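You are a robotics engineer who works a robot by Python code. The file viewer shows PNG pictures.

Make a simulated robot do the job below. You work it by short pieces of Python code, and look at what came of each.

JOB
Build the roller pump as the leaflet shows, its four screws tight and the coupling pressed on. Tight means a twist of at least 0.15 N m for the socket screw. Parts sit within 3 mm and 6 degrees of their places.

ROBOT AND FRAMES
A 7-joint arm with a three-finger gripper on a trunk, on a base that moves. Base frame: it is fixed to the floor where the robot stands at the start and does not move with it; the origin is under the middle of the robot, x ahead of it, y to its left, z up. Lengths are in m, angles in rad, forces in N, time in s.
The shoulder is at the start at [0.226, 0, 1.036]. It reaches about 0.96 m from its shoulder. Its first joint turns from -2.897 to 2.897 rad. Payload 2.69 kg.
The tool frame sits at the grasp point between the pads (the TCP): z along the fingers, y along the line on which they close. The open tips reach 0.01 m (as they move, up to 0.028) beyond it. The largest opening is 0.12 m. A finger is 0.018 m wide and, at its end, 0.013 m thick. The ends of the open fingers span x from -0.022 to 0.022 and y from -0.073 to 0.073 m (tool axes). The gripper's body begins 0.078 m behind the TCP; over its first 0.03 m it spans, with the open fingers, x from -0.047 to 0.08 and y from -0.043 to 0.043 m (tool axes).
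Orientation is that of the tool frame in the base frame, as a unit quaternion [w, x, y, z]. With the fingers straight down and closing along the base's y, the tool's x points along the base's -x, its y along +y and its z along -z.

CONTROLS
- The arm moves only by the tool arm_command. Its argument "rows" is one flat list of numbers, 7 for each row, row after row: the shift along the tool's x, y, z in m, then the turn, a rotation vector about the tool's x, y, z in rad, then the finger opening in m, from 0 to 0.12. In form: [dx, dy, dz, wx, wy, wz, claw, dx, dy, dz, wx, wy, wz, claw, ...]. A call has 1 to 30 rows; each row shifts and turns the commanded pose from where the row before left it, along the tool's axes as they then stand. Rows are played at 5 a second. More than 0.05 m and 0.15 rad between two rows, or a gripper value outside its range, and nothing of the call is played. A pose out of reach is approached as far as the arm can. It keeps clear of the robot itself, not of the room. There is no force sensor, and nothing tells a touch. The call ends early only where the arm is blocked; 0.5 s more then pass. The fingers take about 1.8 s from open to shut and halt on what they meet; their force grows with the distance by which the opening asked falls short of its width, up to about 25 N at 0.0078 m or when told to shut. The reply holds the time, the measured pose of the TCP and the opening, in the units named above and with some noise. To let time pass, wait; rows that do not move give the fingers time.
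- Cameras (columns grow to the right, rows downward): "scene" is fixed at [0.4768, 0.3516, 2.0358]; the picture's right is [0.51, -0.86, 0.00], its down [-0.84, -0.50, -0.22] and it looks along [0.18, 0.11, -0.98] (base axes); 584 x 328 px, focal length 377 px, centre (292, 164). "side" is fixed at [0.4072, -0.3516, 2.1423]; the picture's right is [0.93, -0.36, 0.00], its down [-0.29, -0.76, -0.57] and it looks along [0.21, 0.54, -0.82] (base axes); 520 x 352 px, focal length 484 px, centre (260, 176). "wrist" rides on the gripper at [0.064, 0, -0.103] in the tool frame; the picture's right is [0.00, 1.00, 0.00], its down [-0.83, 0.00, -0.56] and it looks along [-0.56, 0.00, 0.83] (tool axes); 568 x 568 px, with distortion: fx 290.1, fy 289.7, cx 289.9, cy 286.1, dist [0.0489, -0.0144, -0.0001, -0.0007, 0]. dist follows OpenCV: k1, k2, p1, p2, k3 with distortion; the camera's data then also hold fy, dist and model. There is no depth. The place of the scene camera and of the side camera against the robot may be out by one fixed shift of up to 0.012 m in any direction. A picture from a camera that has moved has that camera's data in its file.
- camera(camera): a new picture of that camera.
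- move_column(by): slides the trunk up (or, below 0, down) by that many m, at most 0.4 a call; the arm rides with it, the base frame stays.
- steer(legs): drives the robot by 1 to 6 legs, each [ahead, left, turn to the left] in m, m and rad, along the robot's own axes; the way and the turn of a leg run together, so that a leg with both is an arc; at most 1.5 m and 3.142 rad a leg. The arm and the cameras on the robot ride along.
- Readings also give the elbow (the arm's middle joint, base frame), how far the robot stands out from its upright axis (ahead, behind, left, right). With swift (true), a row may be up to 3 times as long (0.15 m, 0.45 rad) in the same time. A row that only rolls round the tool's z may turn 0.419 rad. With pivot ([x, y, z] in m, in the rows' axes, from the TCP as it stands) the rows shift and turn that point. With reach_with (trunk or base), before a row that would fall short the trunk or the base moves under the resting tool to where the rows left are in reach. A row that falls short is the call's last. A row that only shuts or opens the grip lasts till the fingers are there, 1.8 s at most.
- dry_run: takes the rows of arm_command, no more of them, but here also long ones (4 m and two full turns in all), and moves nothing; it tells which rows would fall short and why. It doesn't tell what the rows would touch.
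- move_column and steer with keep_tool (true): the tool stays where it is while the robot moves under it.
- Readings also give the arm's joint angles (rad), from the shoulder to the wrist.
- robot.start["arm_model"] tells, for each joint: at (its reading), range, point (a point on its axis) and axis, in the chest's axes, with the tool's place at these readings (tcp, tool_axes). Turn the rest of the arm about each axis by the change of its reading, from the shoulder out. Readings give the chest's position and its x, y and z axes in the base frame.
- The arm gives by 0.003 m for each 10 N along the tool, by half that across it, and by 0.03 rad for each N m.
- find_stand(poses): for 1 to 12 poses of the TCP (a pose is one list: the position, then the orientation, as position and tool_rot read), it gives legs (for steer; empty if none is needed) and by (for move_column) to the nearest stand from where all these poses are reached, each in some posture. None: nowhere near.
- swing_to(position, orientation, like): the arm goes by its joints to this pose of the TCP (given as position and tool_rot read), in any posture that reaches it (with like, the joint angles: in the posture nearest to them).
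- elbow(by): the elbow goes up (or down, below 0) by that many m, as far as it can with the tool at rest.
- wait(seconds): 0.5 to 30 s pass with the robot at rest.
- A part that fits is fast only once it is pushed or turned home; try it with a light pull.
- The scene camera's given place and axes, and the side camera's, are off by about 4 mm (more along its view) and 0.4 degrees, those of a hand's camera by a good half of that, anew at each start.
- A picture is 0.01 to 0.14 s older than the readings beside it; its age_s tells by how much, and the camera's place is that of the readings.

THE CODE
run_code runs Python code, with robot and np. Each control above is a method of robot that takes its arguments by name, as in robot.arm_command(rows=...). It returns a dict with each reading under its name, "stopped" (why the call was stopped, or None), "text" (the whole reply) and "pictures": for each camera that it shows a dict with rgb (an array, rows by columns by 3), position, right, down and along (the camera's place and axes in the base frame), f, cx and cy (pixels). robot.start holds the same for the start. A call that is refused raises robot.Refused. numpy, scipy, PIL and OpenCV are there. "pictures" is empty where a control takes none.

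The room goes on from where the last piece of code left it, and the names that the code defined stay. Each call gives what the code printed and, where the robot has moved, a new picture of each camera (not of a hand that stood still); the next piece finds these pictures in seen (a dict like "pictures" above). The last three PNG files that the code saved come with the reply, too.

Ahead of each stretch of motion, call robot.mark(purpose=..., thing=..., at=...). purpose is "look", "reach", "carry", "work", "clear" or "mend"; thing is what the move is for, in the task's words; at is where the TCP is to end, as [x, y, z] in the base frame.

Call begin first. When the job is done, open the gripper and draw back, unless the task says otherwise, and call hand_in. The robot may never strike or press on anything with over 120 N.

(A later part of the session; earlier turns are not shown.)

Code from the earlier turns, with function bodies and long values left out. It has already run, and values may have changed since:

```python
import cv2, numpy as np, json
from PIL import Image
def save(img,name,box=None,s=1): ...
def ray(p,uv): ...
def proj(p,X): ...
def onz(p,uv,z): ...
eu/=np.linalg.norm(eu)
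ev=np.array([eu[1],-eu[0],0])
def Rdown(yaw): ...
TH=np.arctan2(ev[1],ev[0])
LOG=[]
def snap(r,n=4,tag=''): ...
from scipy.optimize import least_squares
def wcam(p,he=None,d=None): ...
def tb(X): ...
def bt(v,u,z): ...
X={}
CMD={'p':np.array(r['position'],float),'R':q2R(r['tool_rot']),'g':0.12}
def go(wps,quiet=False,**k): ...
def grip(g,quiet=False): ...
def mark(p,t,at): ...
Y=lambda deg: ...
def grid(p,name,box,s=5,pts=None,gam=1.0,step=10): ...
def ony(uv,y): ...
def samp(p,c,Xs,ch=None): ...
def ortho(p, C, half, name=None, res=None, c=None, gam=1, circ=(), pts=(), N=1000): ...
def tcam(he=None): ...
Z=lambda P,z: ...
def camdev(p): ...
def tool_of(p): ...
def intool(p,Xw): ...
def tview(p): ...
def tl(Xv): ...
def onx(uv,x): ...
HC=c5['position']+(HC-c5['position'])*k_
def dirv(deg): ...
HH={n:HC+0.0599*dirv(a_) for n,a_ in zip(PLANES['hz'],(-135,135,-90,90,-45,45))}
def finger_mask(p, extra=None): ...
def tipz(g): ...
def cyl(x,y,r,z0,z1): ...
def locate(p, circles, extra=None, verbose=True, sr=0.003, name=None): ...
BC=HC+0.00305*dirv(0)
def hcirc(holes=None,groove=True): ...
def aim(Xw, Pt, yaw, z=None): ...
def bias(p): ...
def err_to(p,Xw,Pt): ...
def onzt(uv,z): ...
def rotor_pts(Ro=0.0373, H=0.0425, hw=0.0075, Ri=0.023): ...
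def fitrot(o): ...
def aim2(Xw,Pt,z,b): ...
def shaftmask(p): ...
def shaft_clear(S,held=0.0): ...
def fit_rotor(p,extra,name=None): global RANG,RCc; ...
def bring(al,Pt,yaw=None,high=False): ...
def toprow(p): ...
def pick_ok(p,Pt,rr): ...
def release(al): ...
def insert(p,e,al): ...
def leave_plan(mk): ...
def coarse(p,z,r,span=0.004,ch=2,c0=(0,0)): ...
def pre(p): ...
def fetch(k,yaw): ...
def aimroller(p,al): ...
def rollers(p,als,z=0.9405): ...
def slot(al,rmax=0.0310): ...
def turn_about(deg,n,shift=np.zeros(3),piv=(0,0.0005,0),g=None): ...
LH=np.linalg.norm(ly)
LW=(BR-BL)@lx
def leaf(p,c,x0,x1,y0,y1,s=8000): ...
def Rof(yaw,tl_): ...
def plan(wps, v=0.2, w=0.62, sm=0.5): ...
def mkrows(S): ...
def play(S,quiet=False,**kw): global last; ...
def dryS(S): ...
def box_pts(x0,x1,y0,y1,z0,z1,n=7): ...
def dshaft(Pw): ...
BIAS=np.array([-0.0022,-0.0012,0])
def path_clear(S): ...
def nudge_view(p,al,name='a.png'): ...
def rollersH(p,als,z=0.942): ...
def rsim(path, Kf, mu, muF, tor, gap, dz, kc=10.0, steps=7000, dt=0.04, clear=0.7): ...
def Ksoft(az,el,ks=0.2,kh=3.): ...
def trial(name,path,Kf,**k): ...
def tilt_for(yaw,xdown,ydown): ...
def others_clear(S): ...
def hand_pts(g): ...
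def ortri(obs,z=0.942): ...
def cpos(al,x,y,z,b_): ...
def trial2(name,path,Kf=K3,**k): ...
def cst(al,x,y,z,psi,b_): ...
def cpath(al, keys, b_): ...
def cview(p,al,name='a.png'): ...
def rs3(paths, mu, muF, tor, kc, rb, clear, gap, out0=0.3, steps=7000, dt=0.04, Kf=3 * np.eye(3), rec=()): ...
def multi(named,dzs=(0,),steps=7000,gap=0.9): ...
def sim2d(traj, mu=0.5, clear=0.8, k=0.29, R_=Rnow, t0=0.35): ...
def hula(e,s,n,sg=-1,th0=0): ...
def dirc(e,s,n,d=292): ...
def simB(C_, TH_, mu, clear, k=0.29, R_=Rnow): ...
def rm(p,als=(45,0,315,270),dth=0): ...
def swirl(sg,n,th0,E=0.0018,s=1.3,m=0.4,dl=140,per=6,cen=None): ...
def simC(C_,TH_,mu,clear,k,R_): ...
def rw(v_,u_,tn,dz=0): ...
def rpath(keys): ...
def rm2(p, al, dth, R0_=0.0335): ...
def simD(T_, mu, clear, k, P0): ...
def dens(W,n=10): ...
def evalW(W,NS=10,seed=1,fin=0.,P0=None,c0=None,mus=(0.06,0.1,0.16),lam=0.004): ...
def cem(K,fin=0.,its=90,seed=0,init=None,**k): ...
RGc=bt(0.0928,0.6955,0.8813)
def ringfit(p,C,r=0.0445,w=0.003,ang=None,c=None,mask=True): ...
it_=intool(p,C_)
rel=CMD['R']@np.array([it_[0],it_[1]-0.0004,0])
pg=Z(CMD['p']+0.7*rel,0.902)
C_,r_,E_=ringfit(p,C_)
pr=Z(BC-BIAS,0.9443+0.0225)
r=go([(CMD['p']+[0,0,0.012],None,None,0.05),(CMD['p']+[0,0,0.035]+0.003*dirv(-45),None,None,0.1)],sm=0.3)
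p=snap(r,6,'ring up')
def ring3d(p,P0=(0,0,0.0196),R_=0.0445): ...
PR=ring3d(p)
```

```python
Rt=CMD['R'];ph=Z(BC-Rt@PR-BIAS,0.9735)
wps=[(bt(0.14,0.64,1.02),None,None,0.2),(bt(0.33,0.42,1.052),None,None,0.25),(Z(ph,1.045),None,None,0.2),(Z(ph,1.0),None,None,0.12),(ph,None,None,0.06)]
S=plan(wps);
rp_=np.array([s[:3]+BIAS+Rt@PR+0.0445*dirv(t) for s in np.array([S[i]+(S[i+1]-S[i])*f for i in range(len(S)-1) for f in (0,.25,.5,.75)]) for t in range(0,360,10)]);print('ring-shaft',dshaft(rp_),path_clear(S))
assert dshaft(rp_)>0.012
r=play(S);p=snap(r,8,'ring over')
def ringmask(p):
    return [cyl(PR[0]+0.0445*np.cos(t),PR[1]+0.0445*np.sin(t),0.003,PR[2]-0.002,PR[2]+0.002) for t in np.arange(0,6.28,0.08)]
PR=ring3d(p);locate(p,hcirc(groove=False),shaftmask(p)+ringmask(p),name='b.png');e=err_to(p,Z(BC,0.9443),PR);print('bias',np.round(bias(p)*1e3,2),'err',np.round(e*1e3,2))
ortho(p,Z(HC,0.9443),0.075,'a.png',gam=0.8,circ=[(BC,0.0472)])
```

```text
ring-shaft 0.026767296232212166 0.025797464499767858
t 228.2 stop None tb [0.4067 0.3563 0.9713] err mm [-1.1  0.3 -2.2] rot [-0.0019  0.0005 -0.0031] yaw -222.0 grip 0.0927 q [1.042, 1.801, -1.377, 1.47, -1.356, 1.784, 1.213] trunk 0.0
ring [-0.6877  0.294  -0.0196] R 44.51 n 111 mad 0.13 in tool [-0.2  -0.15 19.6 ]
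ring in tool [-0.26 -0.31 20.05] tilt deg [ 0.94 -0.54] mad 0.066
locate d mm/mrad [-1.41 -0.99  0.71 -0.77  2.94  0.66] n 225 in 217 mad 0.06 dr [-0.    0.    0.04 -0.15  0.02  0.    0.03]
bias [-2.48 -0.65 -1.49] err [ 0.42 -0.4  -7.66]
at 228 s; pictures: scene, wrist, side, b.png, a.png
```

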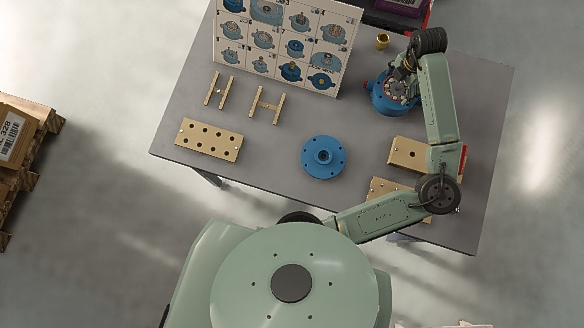

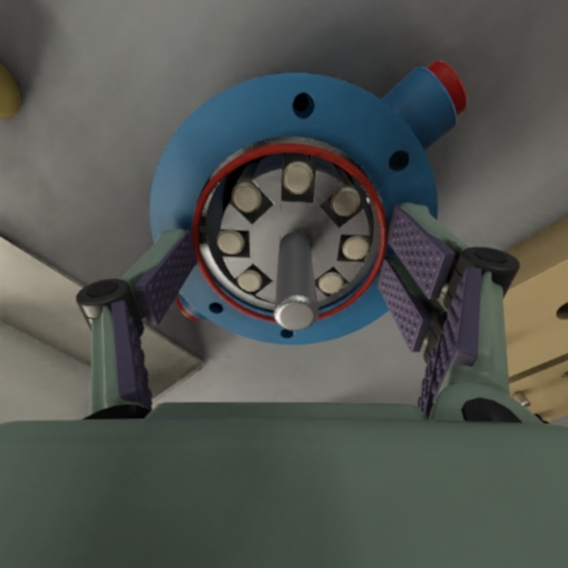

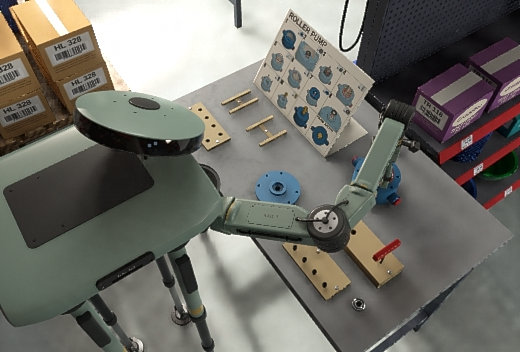

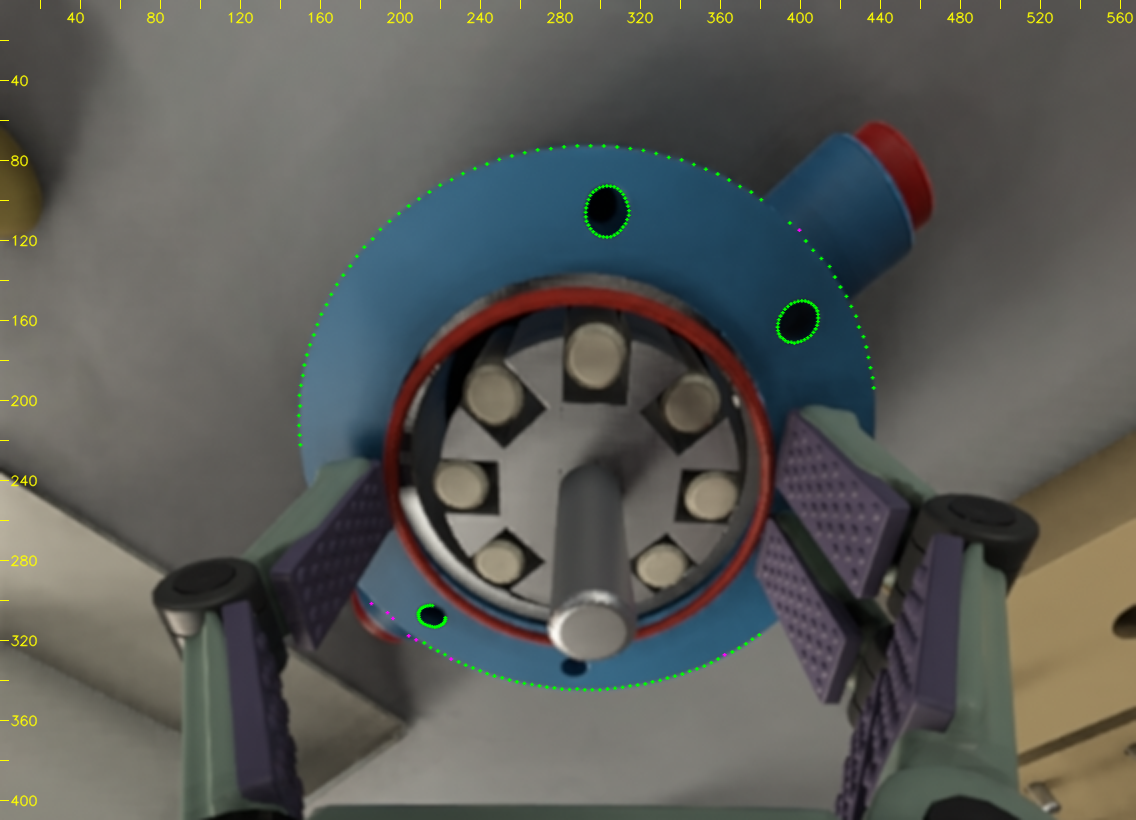

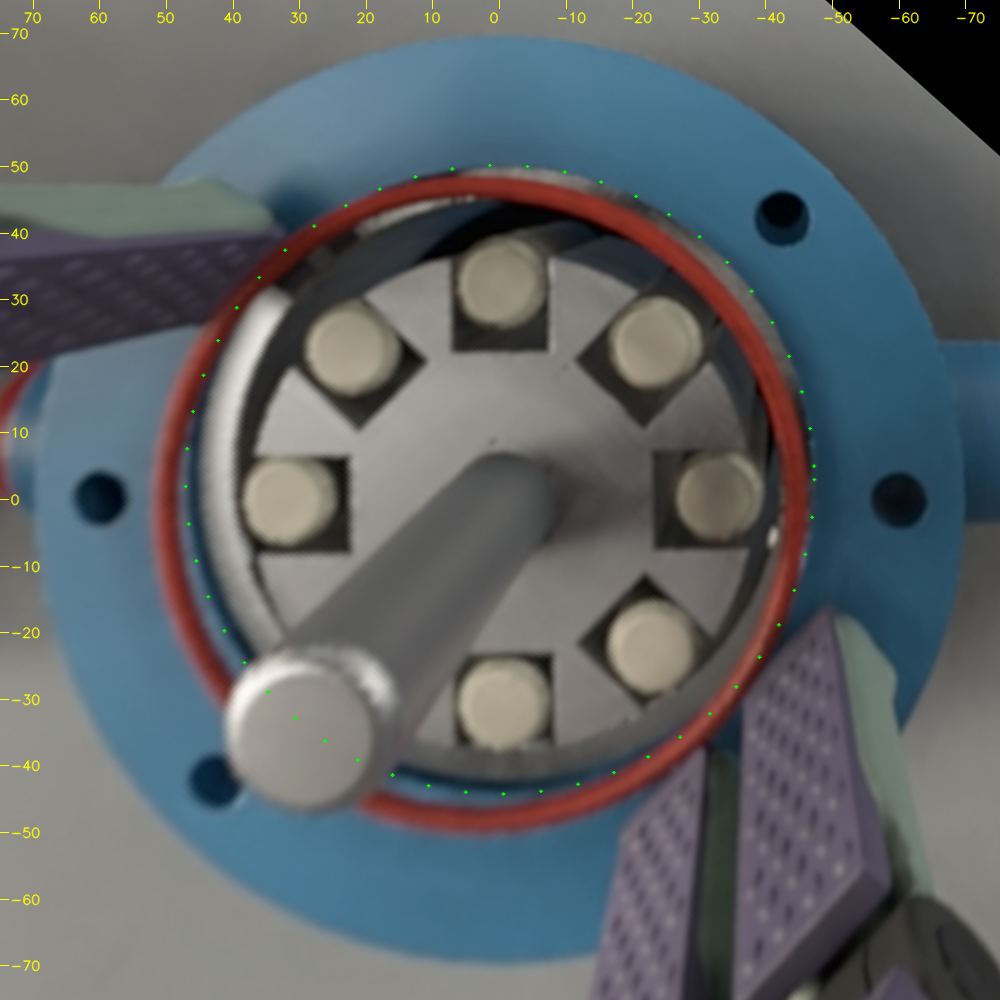

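```python
pd=CMD['p']+np.array([e[0],e[1],-0.0054])
r=go([(pd,None,None,0.015)],sm=0.2);p=snap(r,8,'ring low')
locate(p,hcirc(groove=False),shaftmask(p)+ringmask(p));e=err_to(p,Z(BC,0.9443),PR);print('bias',np.round(bias(p)*1e3,2),'err',np.round(e*1e3,2))
ortho(p,Z(BC,0.9443),0.06,'a.png',gam=0.8,circ=[(BC,0.0472)])
```

```text
t 228.9 stop None tb [0.4068 0.354  0.9683] err mm [-0.9 -1.5  0.2] rot [-0.0019  0.0005 -0.0031] yaw -222.0 grip 0.0927 q [1.044, 1.798, -1.382, 1.473, -1.36, 1.778, 1.213] trunk 0.0
locate d mm/mrad [-1.75  0.78  0.12 -1.72  4.47  0.27] n 223 in 214 mad 0.067 dr [-0.    0.    0.03 -0.14  0.    0.    0.02]
bias [-2.64 -0.67  0.32] err [ 0.19  0.04 -4.07]
at 229 s; pictures: scene, wrist, side, a.png
```

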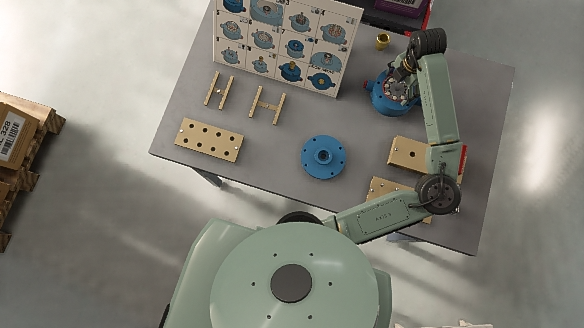

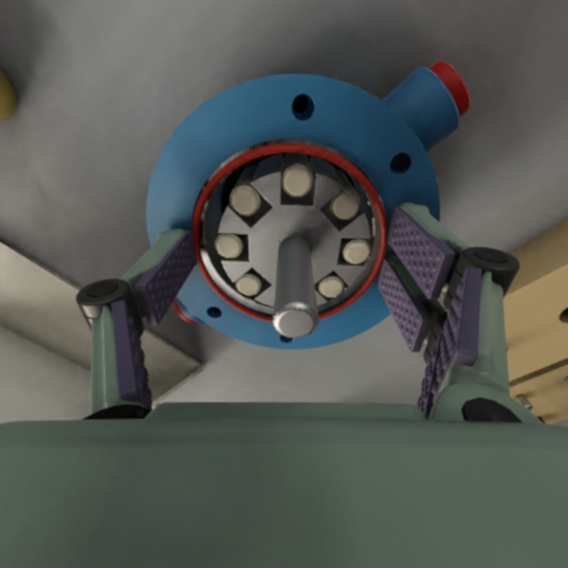

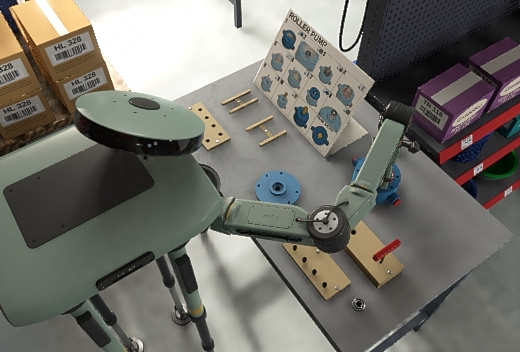

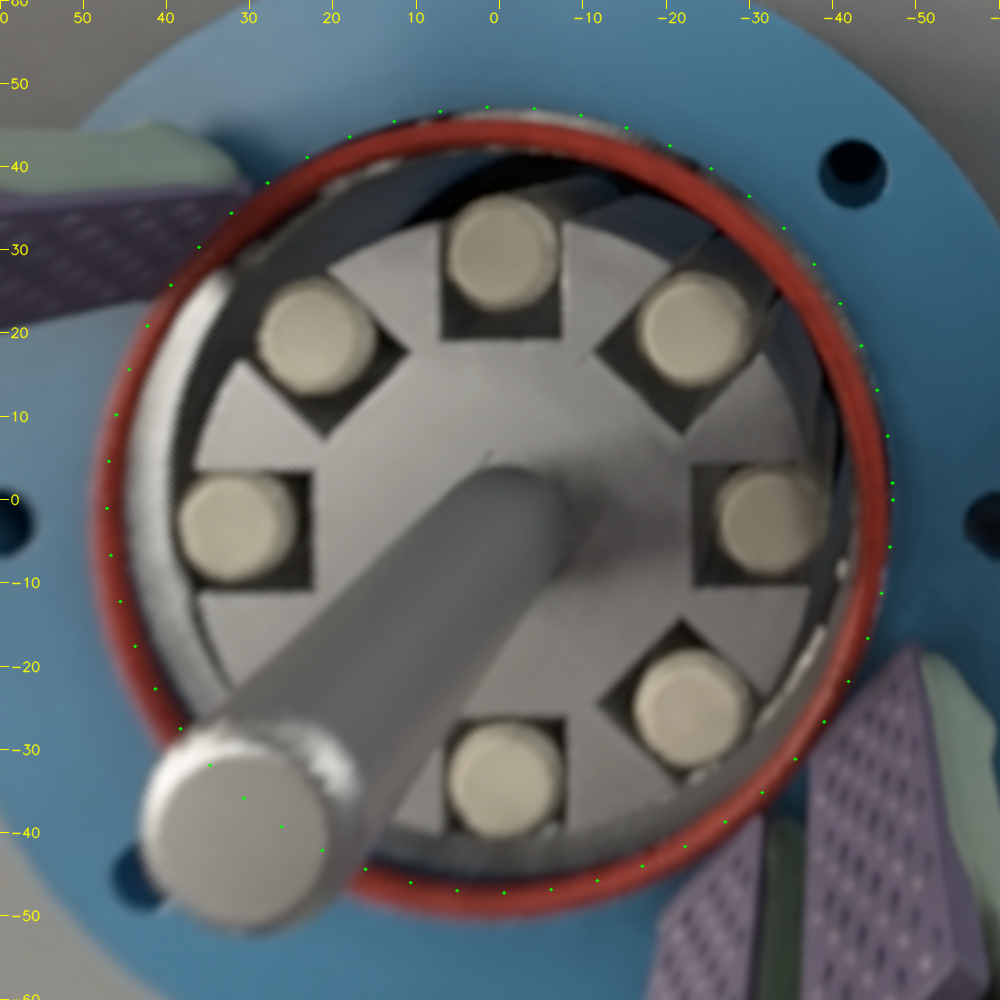

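```python
pd=CMD['p']+np.array([0.0002,0,-0.0018])
r=go([(pd,None,None,0.01)],sm=0.2,quiet=True)
mark('clear','O-ring',Z(pd,1.04))
r=go([(None,None,0.094),(None,None,0.1),(pd+[0,0,0.015],None,0.1,0.05)],sm=0.2);p=snap(r,8,'ring released')
locate(p,hcirc(groove=False),shaftmask(p))
C_,r_,E_=ringfit(p,Z(BC,0.9431));print('BC',tb(BC))
ortho(p,Z(BC,0.9443),0.06,'a.png',gam=0.8,circ=[(BC,0.0472)])
```

```text
t 230.6 stop None tb [0.4062 0.355  0.981 ] err mm [-1.9 -0.7 -0.3] rot [ 0.      0.     -0.0031] yaw -222.0 grip 0.0993 q [1.038, 1.815, -1.37, 1.454, -1.347, 1.792, 1.206] trunk 0.0
locate d mm/mrad [-0.15 -0.29  0.11 -1.29  3.89  0.79] n 254 in 246 mad 0.068 dr [-0.   -0.11  0.01 -0.17 -0.01  0.    0.01]
ring [0.4049 0.3556 0.9431] R 44.69 n 110 mad 0.09 in tool [-1.33  0.   38.02]
BC [0.4054 0.3555 0.9443]
at 231 s; pictures: scene, wrist, side, a.png
```

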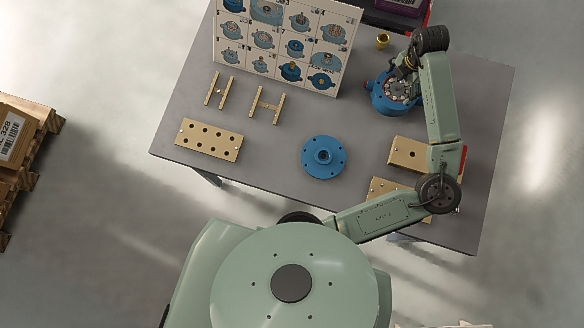

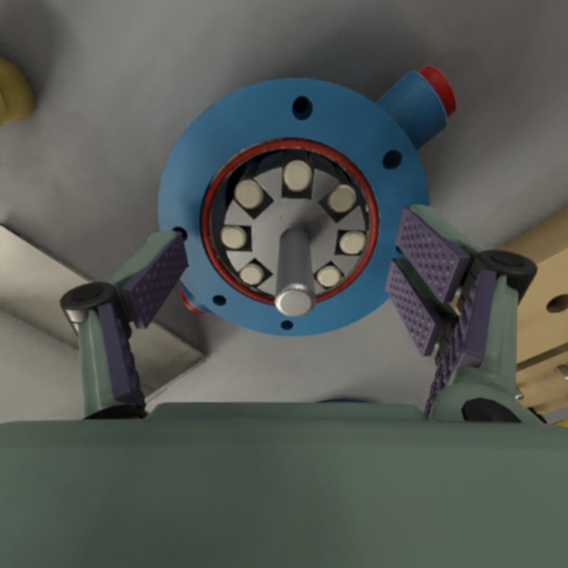

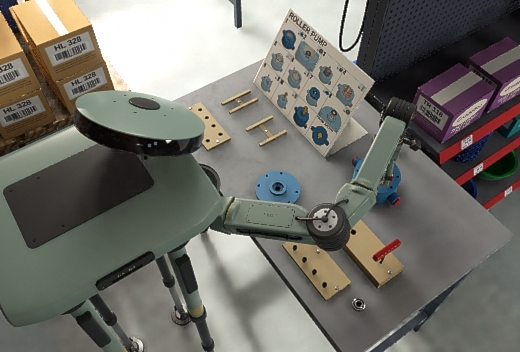

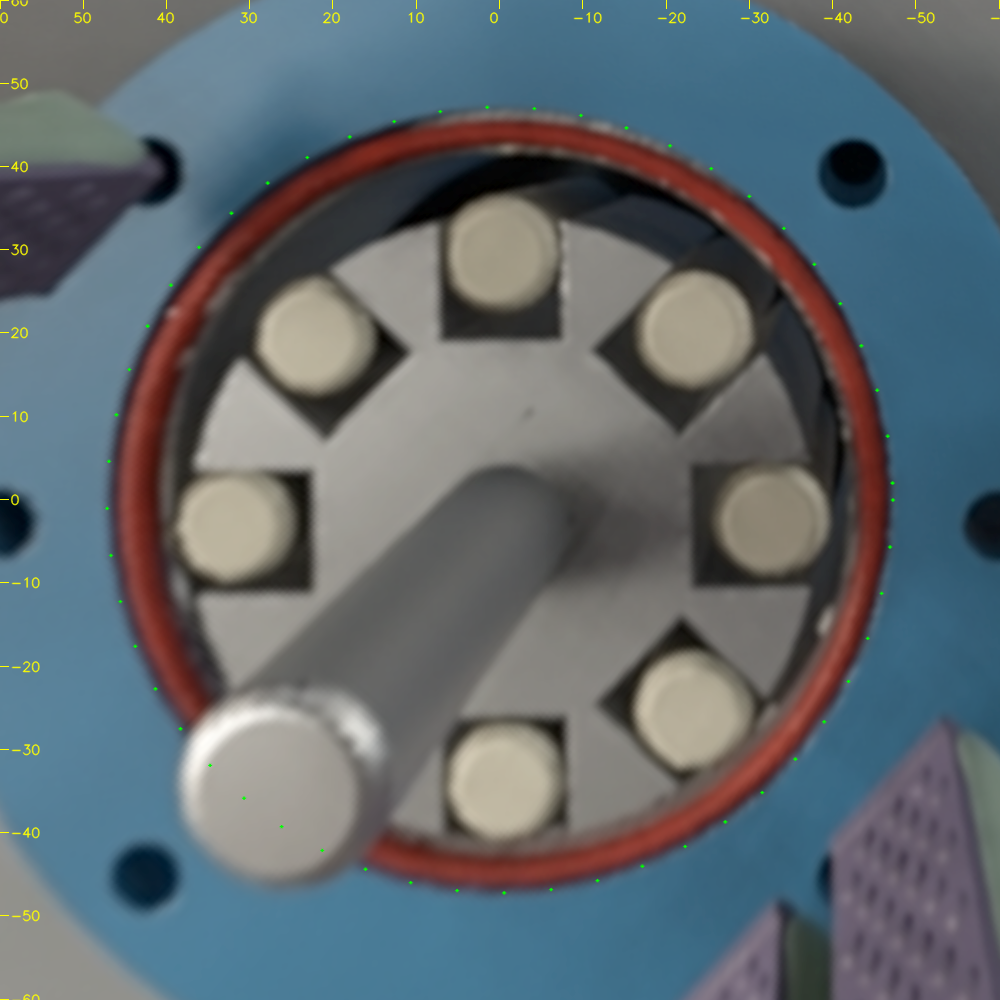

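```python
print(LH,LW)
for nm,pp_ in (('a.png',LOG[61]),('b.png',LOG[19])): save(pp_['rgb'],nm,None,2)
```

```text
0.2974208720915596 0.41692793183170956
at 231 s; pictures: a.png, b.png
```

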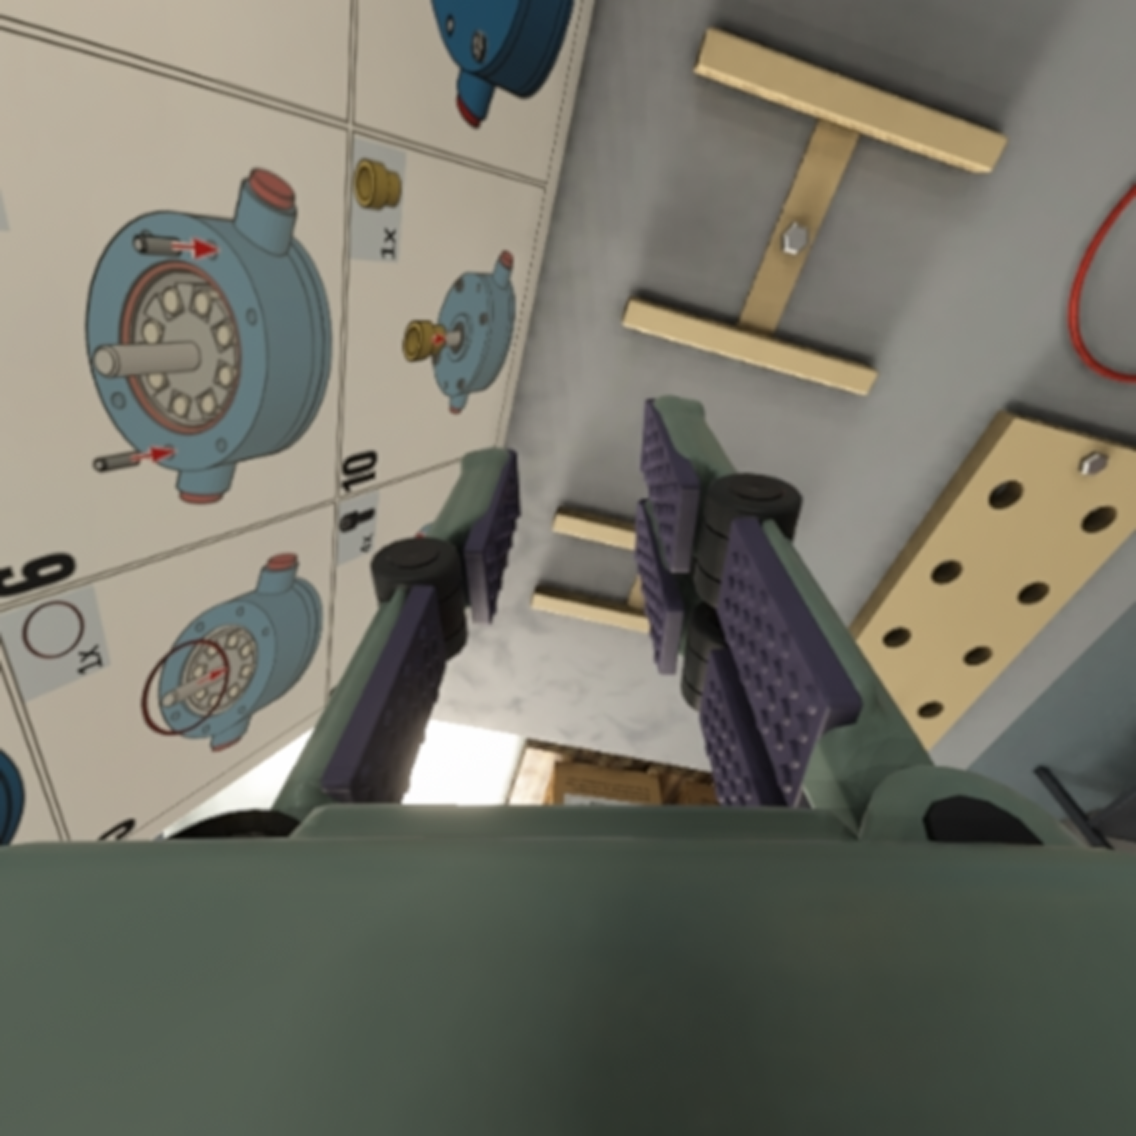

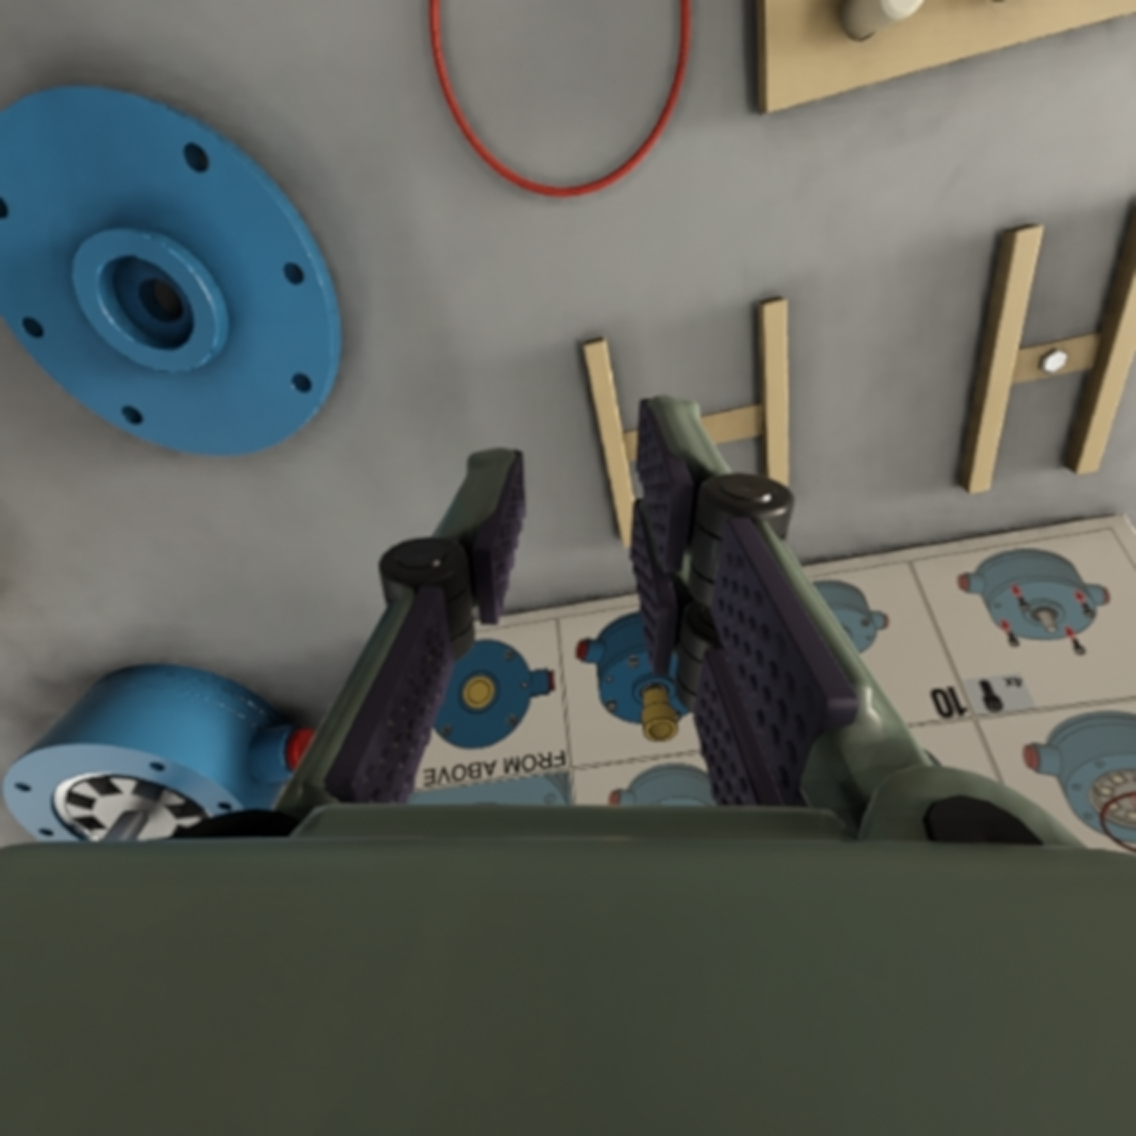

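```python
for uv_ in [(409,207),(397,245),(393,261),(387,290)]: print('double',np.round(ony(uv_,0.0499)*1e3,1))
for uv_ in [(179,233),(186,266)]: print('single',np.round(ony(uv_,-0.0499)*1e3,1))
print(tb(X['pin1']),tb(X['pin2']),{k:tb(v_) for k,v_ in HH.items()})
print(sorted(X.keys()))
```

```text
double [22.8 49.9 13.9]
double [ 4.  49.9 16.9]
double [-4.5 49.9 17.1]
double [-20.8  49.9  16.1]
single [  9.1 -49.9  17. ]
single [ -7.8 -49.9  16.5]
[0.1112 0.3135 0.9025] [0.1113 0.2688 0.9027] {'hnR': array([0.3599, 0.3133, 0.9443]), 'hnL': array([0.3601, 0.398 , 0.9443]), 'hpR': array([0.4022, 0.2956, 0.9443]), 'hpL': array([0.4025, 0.4154, 0.9443]), 'hfR': array([0.4446, 0.313 , 0.9443]), 'hfL': array([0.4448, 0.3977, 0.9443])}
['bdB', 'bdT', 'bkFB', 'bkFT', 'bkNB', 'bkNT', 'bolt1', 'bolt2', 'brg1', 'brgB', 'cfL', 'cfR', 'cnL', 'cnR', 'cpL', 'cpR', 'hfL', 'hfR', 'hnL', 'hnR', 'hpL', 'hpR', 'pin1', 'pin2', 's0a', 's135a', 's135b', 's180a', 's180b', 's225a', 's225b', 's45a', 's45b', 's90a', 's90b', 'shaft']
at 231 s; pictures: none, as the robot has not moved
```

```python
YPN=Y(-215);Rt=Rdown(YPN);PP0=np.array([0.0065,0,0])
b1=np.array([-0.0008,-0.0003,0])
pg=Z(X['pin1']-Rt@PP0-b1,0.921)
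wps=[(Z(CMD['p'],1.04),None,0.075,0.12),(bt(0.33,0.345,1.045),None,0.055),(Z(pg,0.985)+0.02*ev,YPN,0.026),(Z(pg,0.945),None,0.024,0.1)]
S=plan(wps,v=0.25);print(path_clear(S+np.r_[BIAS,0,0,0,0]),others_clear(S))
mark('reach','dowel pin',pg)
r=play(S);p=snap(r,8,'pin1 hover')
grid(p,'a.png',(200,130,400,290),5,[proj(wcam(p),X['pin1'])],gam=0.8)
```

```text
0.01802888839341276 [ 20.3  20.3  60.3 119.6]
t 234.0 stop None tb [0.1053 0.3181 0.9444] err mm [-1.5  0.5 -0.6] rot [-0.0004 -0.002  -0.0021] yaw -215.0 grip 0.0243 q [1.941, 1.785, -1.171, 2.379, -1.133, 1.677, 1.126] trunk 0.0
at 234 s; pictures: scene, wrist, side, a.png
```

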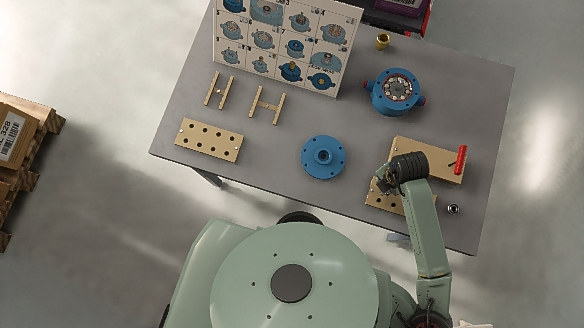

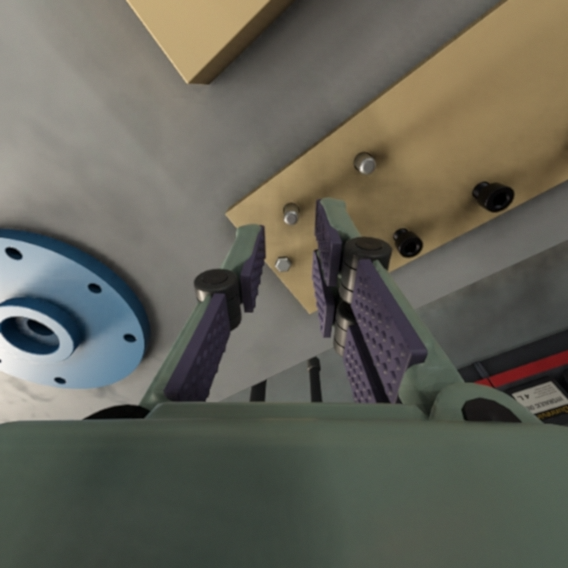

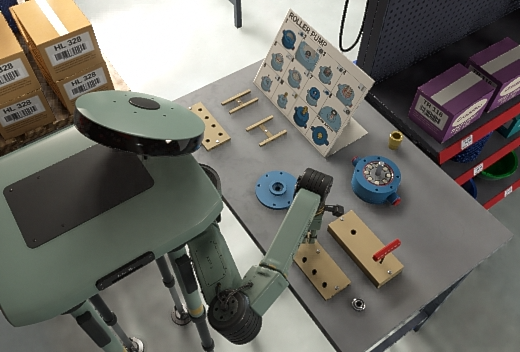

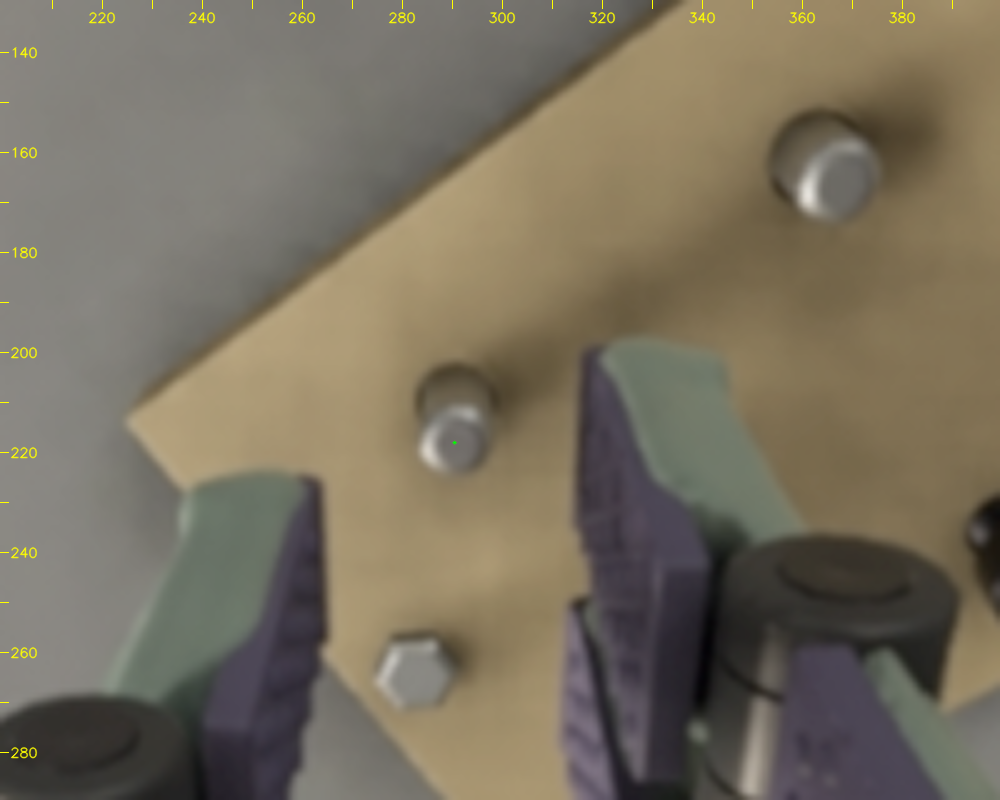

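```python
def pick_pt(p,uv,z):
    Pw=onz(wcam(p),uv,z);return Pw,intool(p,Pw)
Pw,it_=pick_pt(p,(290.6,217.8),0.9025);print(tb(Pw),np.round(it_*1e3,2))
print('base',tb(onz(wcam(p),(291,210),0.889)),'pin2',tb(onz(wcam(p),(367.5,166),0.9025)))
pg=Z(CMD['p']+Rt@np.array([it_[0]-0.0065,it_[1],0]),0.9212)
r=go([(pg,None,0.018,0.06)],sm=0.3);p=snap(r,8,'pin1 pre')
grid(p,'a.png',(240,190,340,290),9,[proj(tcam(),np.array([[0.0065+0.0028*np.cos(t),0.0028*np.sin(t),0.0185] for t in np.arange(0,6.28,0.5)]))],gam=0.8)
```

```text
[0.1112 0.3133 0.9025] [ 7.5   0.57 41.91]
base [0.1107 0.3134 0.889 ] pin2 [0.1113 0.2687 0.9025]
t 235.7 stop None tb [0.1054 0.3159 0.9197] err mm [-1.6 -0.7 -1.5] rot [ 0.      0.     -0.0021] yaw -215.0 grip 0.0181 q [1.941, 1.761, -1.237, 2.407, -1.196, 1.646, 1.133] trunk 0.0
at 236 s; pictures: scene, wrist, side, a.png
```

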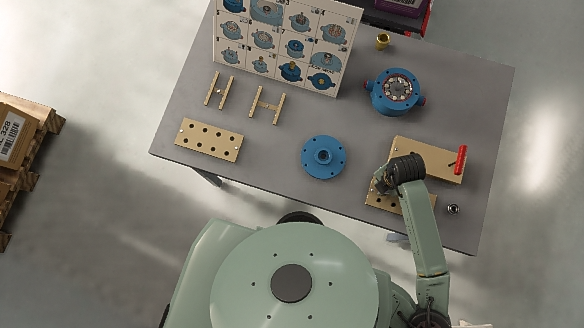

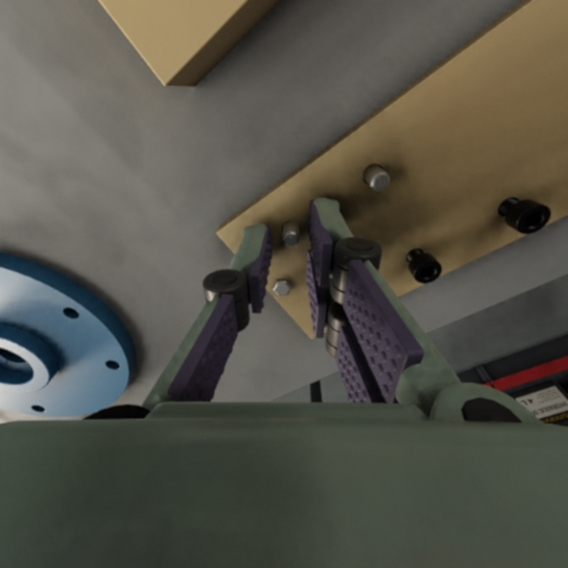

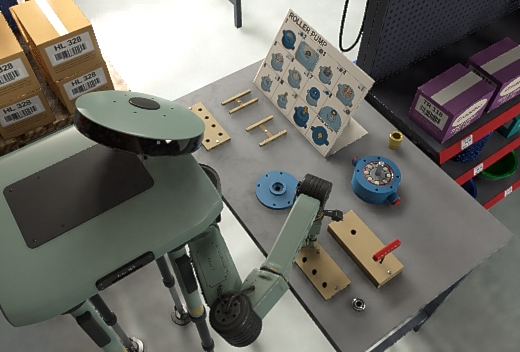

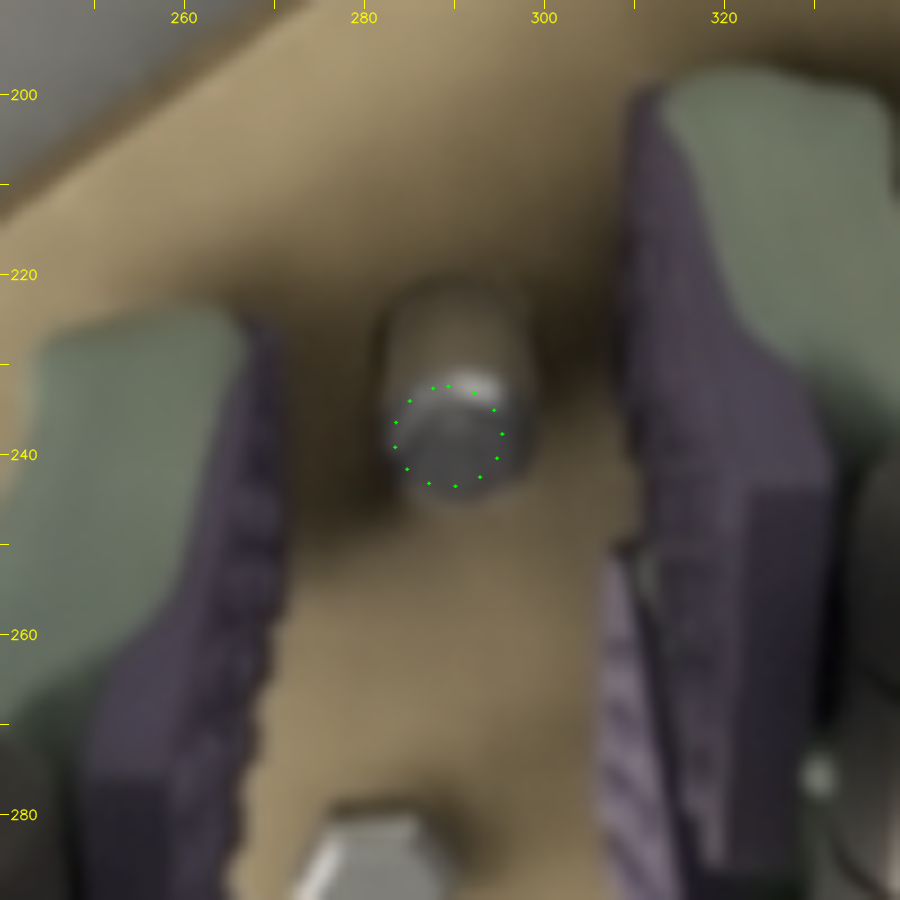

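```python
r=grip(0.002);p=snap(r,8,'pin1 held');pH=p
mark('carry','dowel pin',Z(HH['hpL'],0.975))
r=go([(CMD['p']+[0,0,0.014],None,None,0.05),(CMD['p']+[0,0,0.04],None,None,0.12)],sm=0.3);p=snap(r,8,'pin1 up')
ims=[]
for pp_ in (pH,p):
    grid(pp_,'a.png',(262,200,322,265),9,gam=0.6);ims.append(np.array(Image.open('a.png')))
Image.fromarray(np.hstack(ims)).save('a.png')
```

```text
t 236.4 stop None tb [0.1054 0.3159 0.9197] err mm [-1.6 -0.7 -1.5] rot [ 0.      0.     -0.0021] yaw -215.0 grip 0.0081 q [1.941, 1.761, -1.237, 2.407, -1.196, 1.646, 1.133] trunk 0.0
t 237.6 stop None tb [0.1041 0.3152 0.9593] err mm [-2.7 -1.7 -1.9] rot [-0.0004 -0.002  -0.0021] yaw -215.0 grip 0.0081 q [1.943, 1.805, -1.134, 2.356, -1.096, 1.696, 1.117] trunk 0.0
at 238 s; pictures: scene, wrist, side, a.png
```

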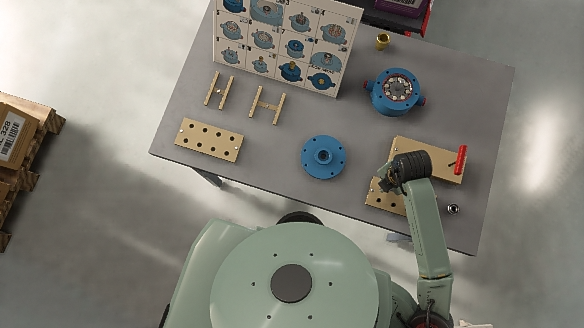

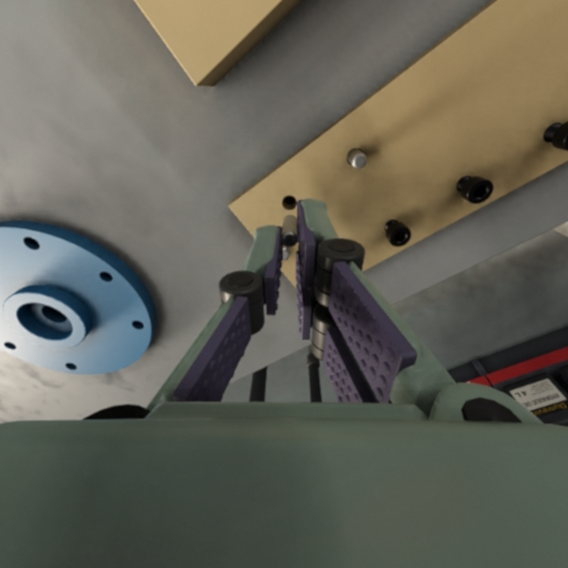

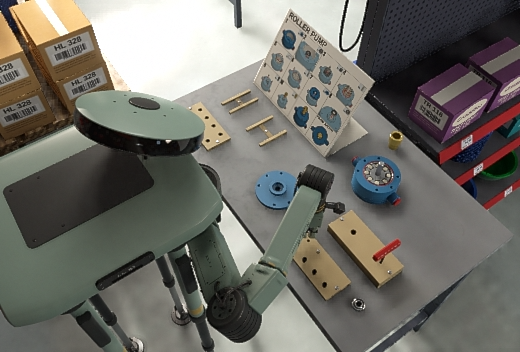

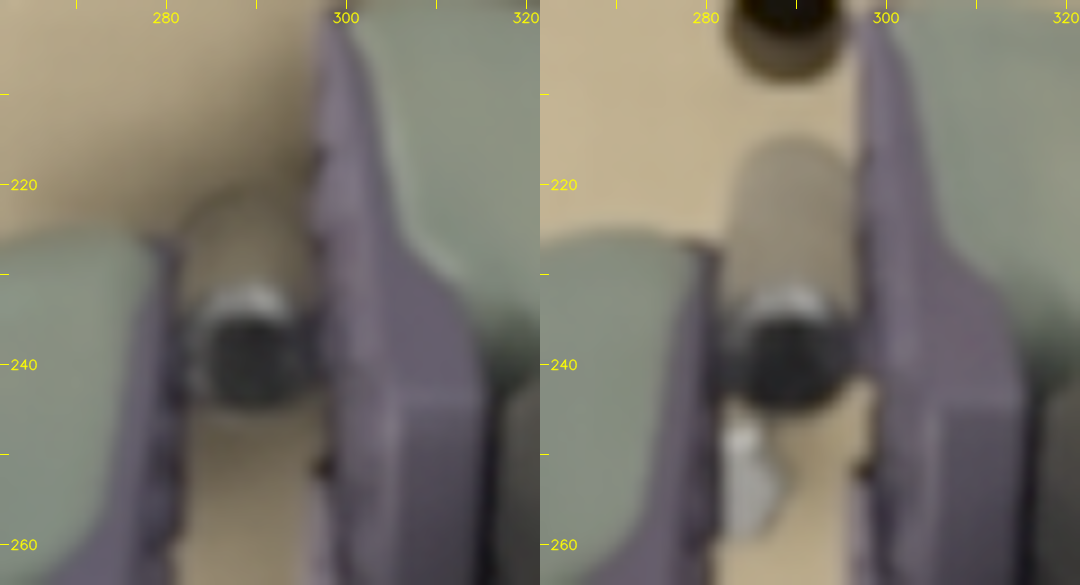

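```python
for z_ in (0.017,0.018,0.019): print('top',np.round(onzt((289.3,239.3),z_)*1e3,2),'board rim',np.round(onzt((289.5,221),z_+0.0135)*1e3,2))
for x_ in (0.0095,0.010,0.0105): print('bottom rim',np.round(onx((289.7,214.6),x_)*1e3,2))
print('hole',tb(onz(wcam(p),(289,202.3),0.889)))
```

```text
top [ 6.57  0.01 17.  ] board rim [10.15  0.02 30.5 ]
top [ 6.11  0.01 18.  ] board rim [ 9.76  0.02 31.5 ]
top [ 5.65  0.01 19.  ] board rim [ 9.37  0.02 32.5 ]
bottom rim [ 9.5   0.08 41.2 ]
bottom rim [10.    0.08 39.83]
bottom rim [10.5   0.09 38.45]
hole [0.11   0.3117 0.889 ]
at 238 s; pictures: none, as the robot has not moved
```

```python
PB=np.array([0.0061,0.00005,0.0416])
def hc2(holes=None): return [(HH[n],0.00412,0.0025,1,2) for n in (HH if holes is None else holes)]+[(HC,0.0697,0.0025,0,(-1,0,1))]
def shaftmask(p):
    t_,R_=tool_of(p);return [[R_.T@(np.array(q_)-t_) for q_ in cyl(HC[0],HC[1],0.0105,0.942,0.999)]]
ph=Z(HH['hpL']-Rt@PB-BIAS,0.9443+0.0416+0.005)
wps=[(bt(0.17,0.345,1.0),None,None,0.2),(Z(ph,1.012)-0.03*ev,None,None,0.25),(Z(ph,1.006),None,None,0.15),(ph,None,None,0.05)]
S=plan(wps);print(path_clear(S+np.r_[BIAS,0,0,0,0]),others_clear(S))
r=play(S);p=snap(r,8,'pin1 over')
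EXP=[cyl(PB[0],PB[1],0.0045,0.017,0.043)]
locate(p,hc2(),shaftmask(p)+EXP,name='b.png');e=err_to(p,HH['hpL'],PB);print('bias',np.round(bias(p)*1e3,2),'err',np.round(e*1e3,2),'in tool',np.round(intool(p,HH['hpL'])*1e3,2))
c=wcam(p);grid(p,'a.png',(262,190,322,265),12,[proj(c,HH['hpL']+0.00412*np.array([dirv(t) for t in range(0,360,20)]))],gam=0.6)
```

```text
0.03136709665935691 [ 20.5  20.5  60.5 124.6]
t 240.4 stop None tb [0.3981 0.4186 0.9904] err mm [-1.5 -1.4 -0.5] rot [-0.0004 -0.002  -0.0021] yaw -215.0 grip 0.0081 q [0.998, 1.941, -1.456, 1.539, -1.203, 1.688, 1.206] trunk 0.0
locate d mm/mrad [-0.78 -0.34  0.44  2.16  2.2  -2.7 ] n 195 in 190 mad 0.052 dr [-0.06  0.    0.04  0.    0.   -0.05 -0.04]
bias [-2.31 -1.69 -0.06] err [ 0.13  0.45 -4.98] in tool [ 6.06 -0.41 46.58]
at 240 s; pictures: scene, wrist, side, b.png, a.png
```

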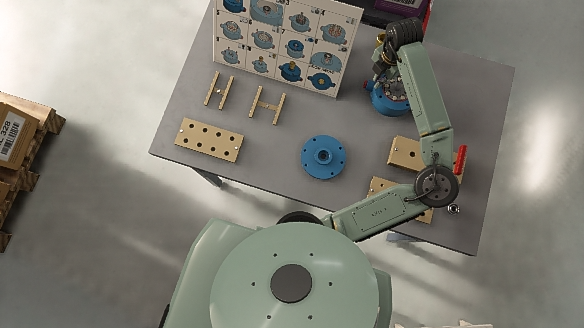

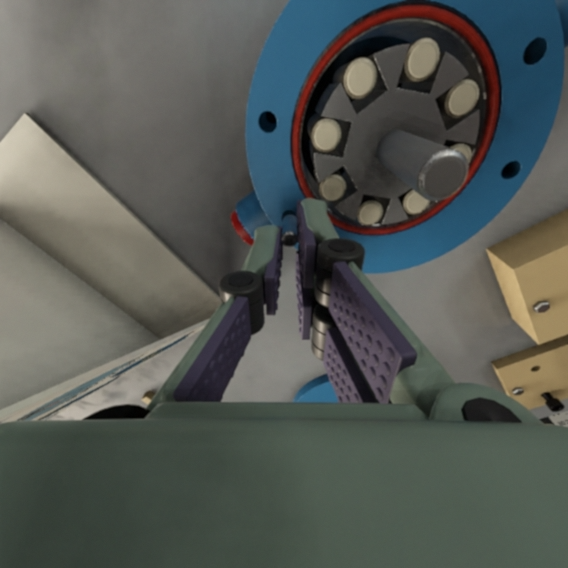

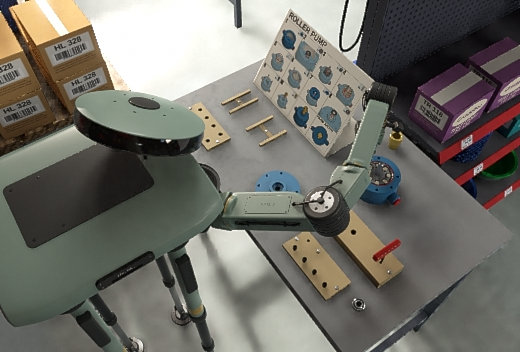

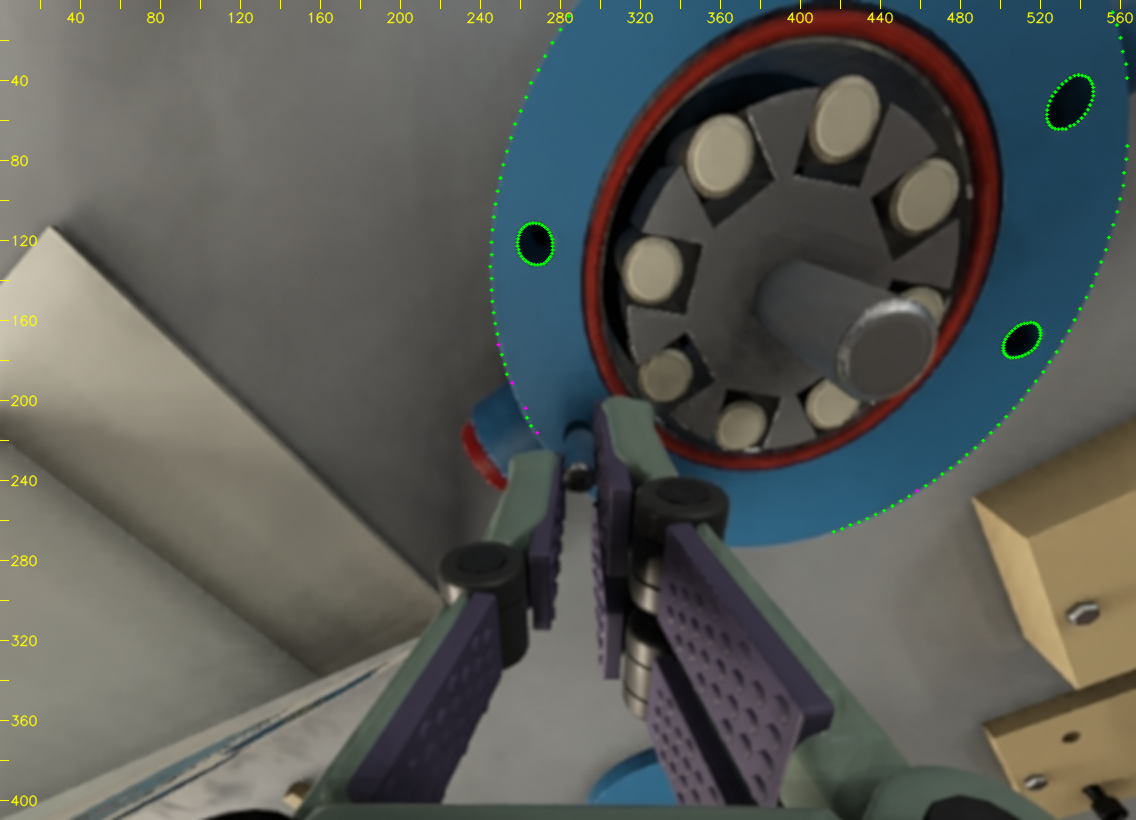

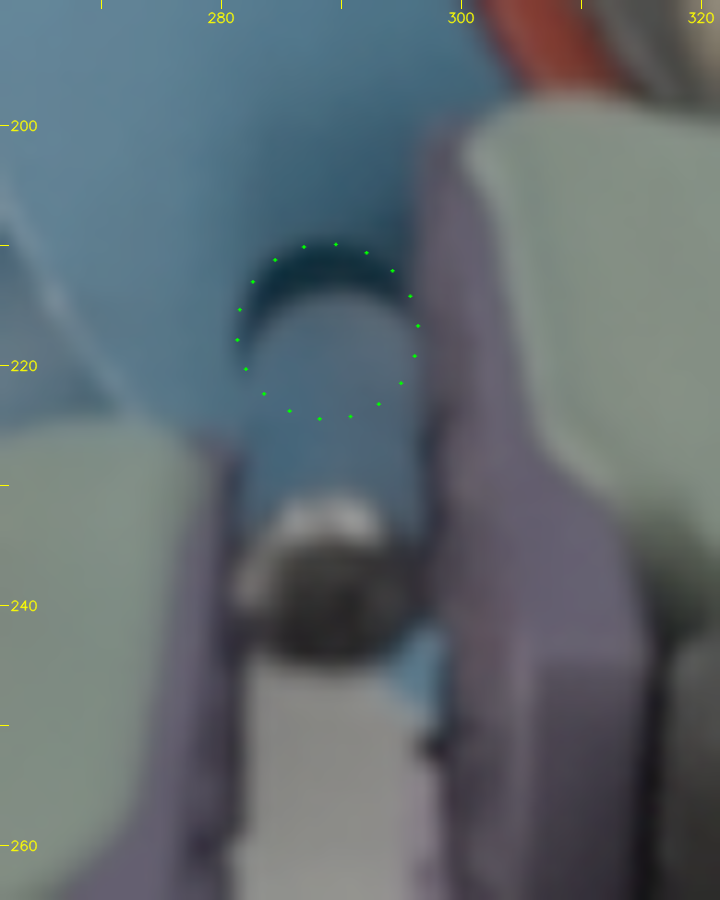

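```python
pd=CMD['p']+np.array([e[0],e[1],0])
r=go([(pd+[0,0,-0.003],None,None,0.02),(pd+[0,0,-0.0175],None,None,0.025)],sm=0.25);p=snap(r,8,'pin1 in')
locate(p,hc2(),shaftmask(p)+EXP);e=err_to(p,HH['hpL'],PB);print('bias',np.round(bias(p)*1e3,2),'err',np.round(e*1e3,2),'in tool',np.round(intool(p,HH['hpL'])*1e3,2))
c=wcam(p);grid(p,'a.png',(262,190,322,265),12,[proj(c,HH['hpL']+0.00412*np.array([dirv(t) for t in range(0,360,20)]))],gam=0.6)
```

```text
t 241.7 stop None tb [0.3992 0.4192 0.9729] err mm [-0.8 -1.  -0.5] rot [-0.0016  0.0023 -0.0021] yaw -215.0 grip 0.0081 q [0.997, 1.922, -1.477, 1.557, -1.22, 1.667, 1.213] trunk 0.0
locate d mm/mrad [-0.95 -0.64  1.16  0.9   2.75 -1.96] n 151 in 146 mad 0.046 dr [-0.04  0.    0.14  0.    0.   -0.03  0.  ]
bias [-1.72 -1.64  0.66] err [-0.4   0.04 11.82] in tool [ 5.66  0.19 29.78]
at 242 s; pictures: scene, wrist, side, a.png
```

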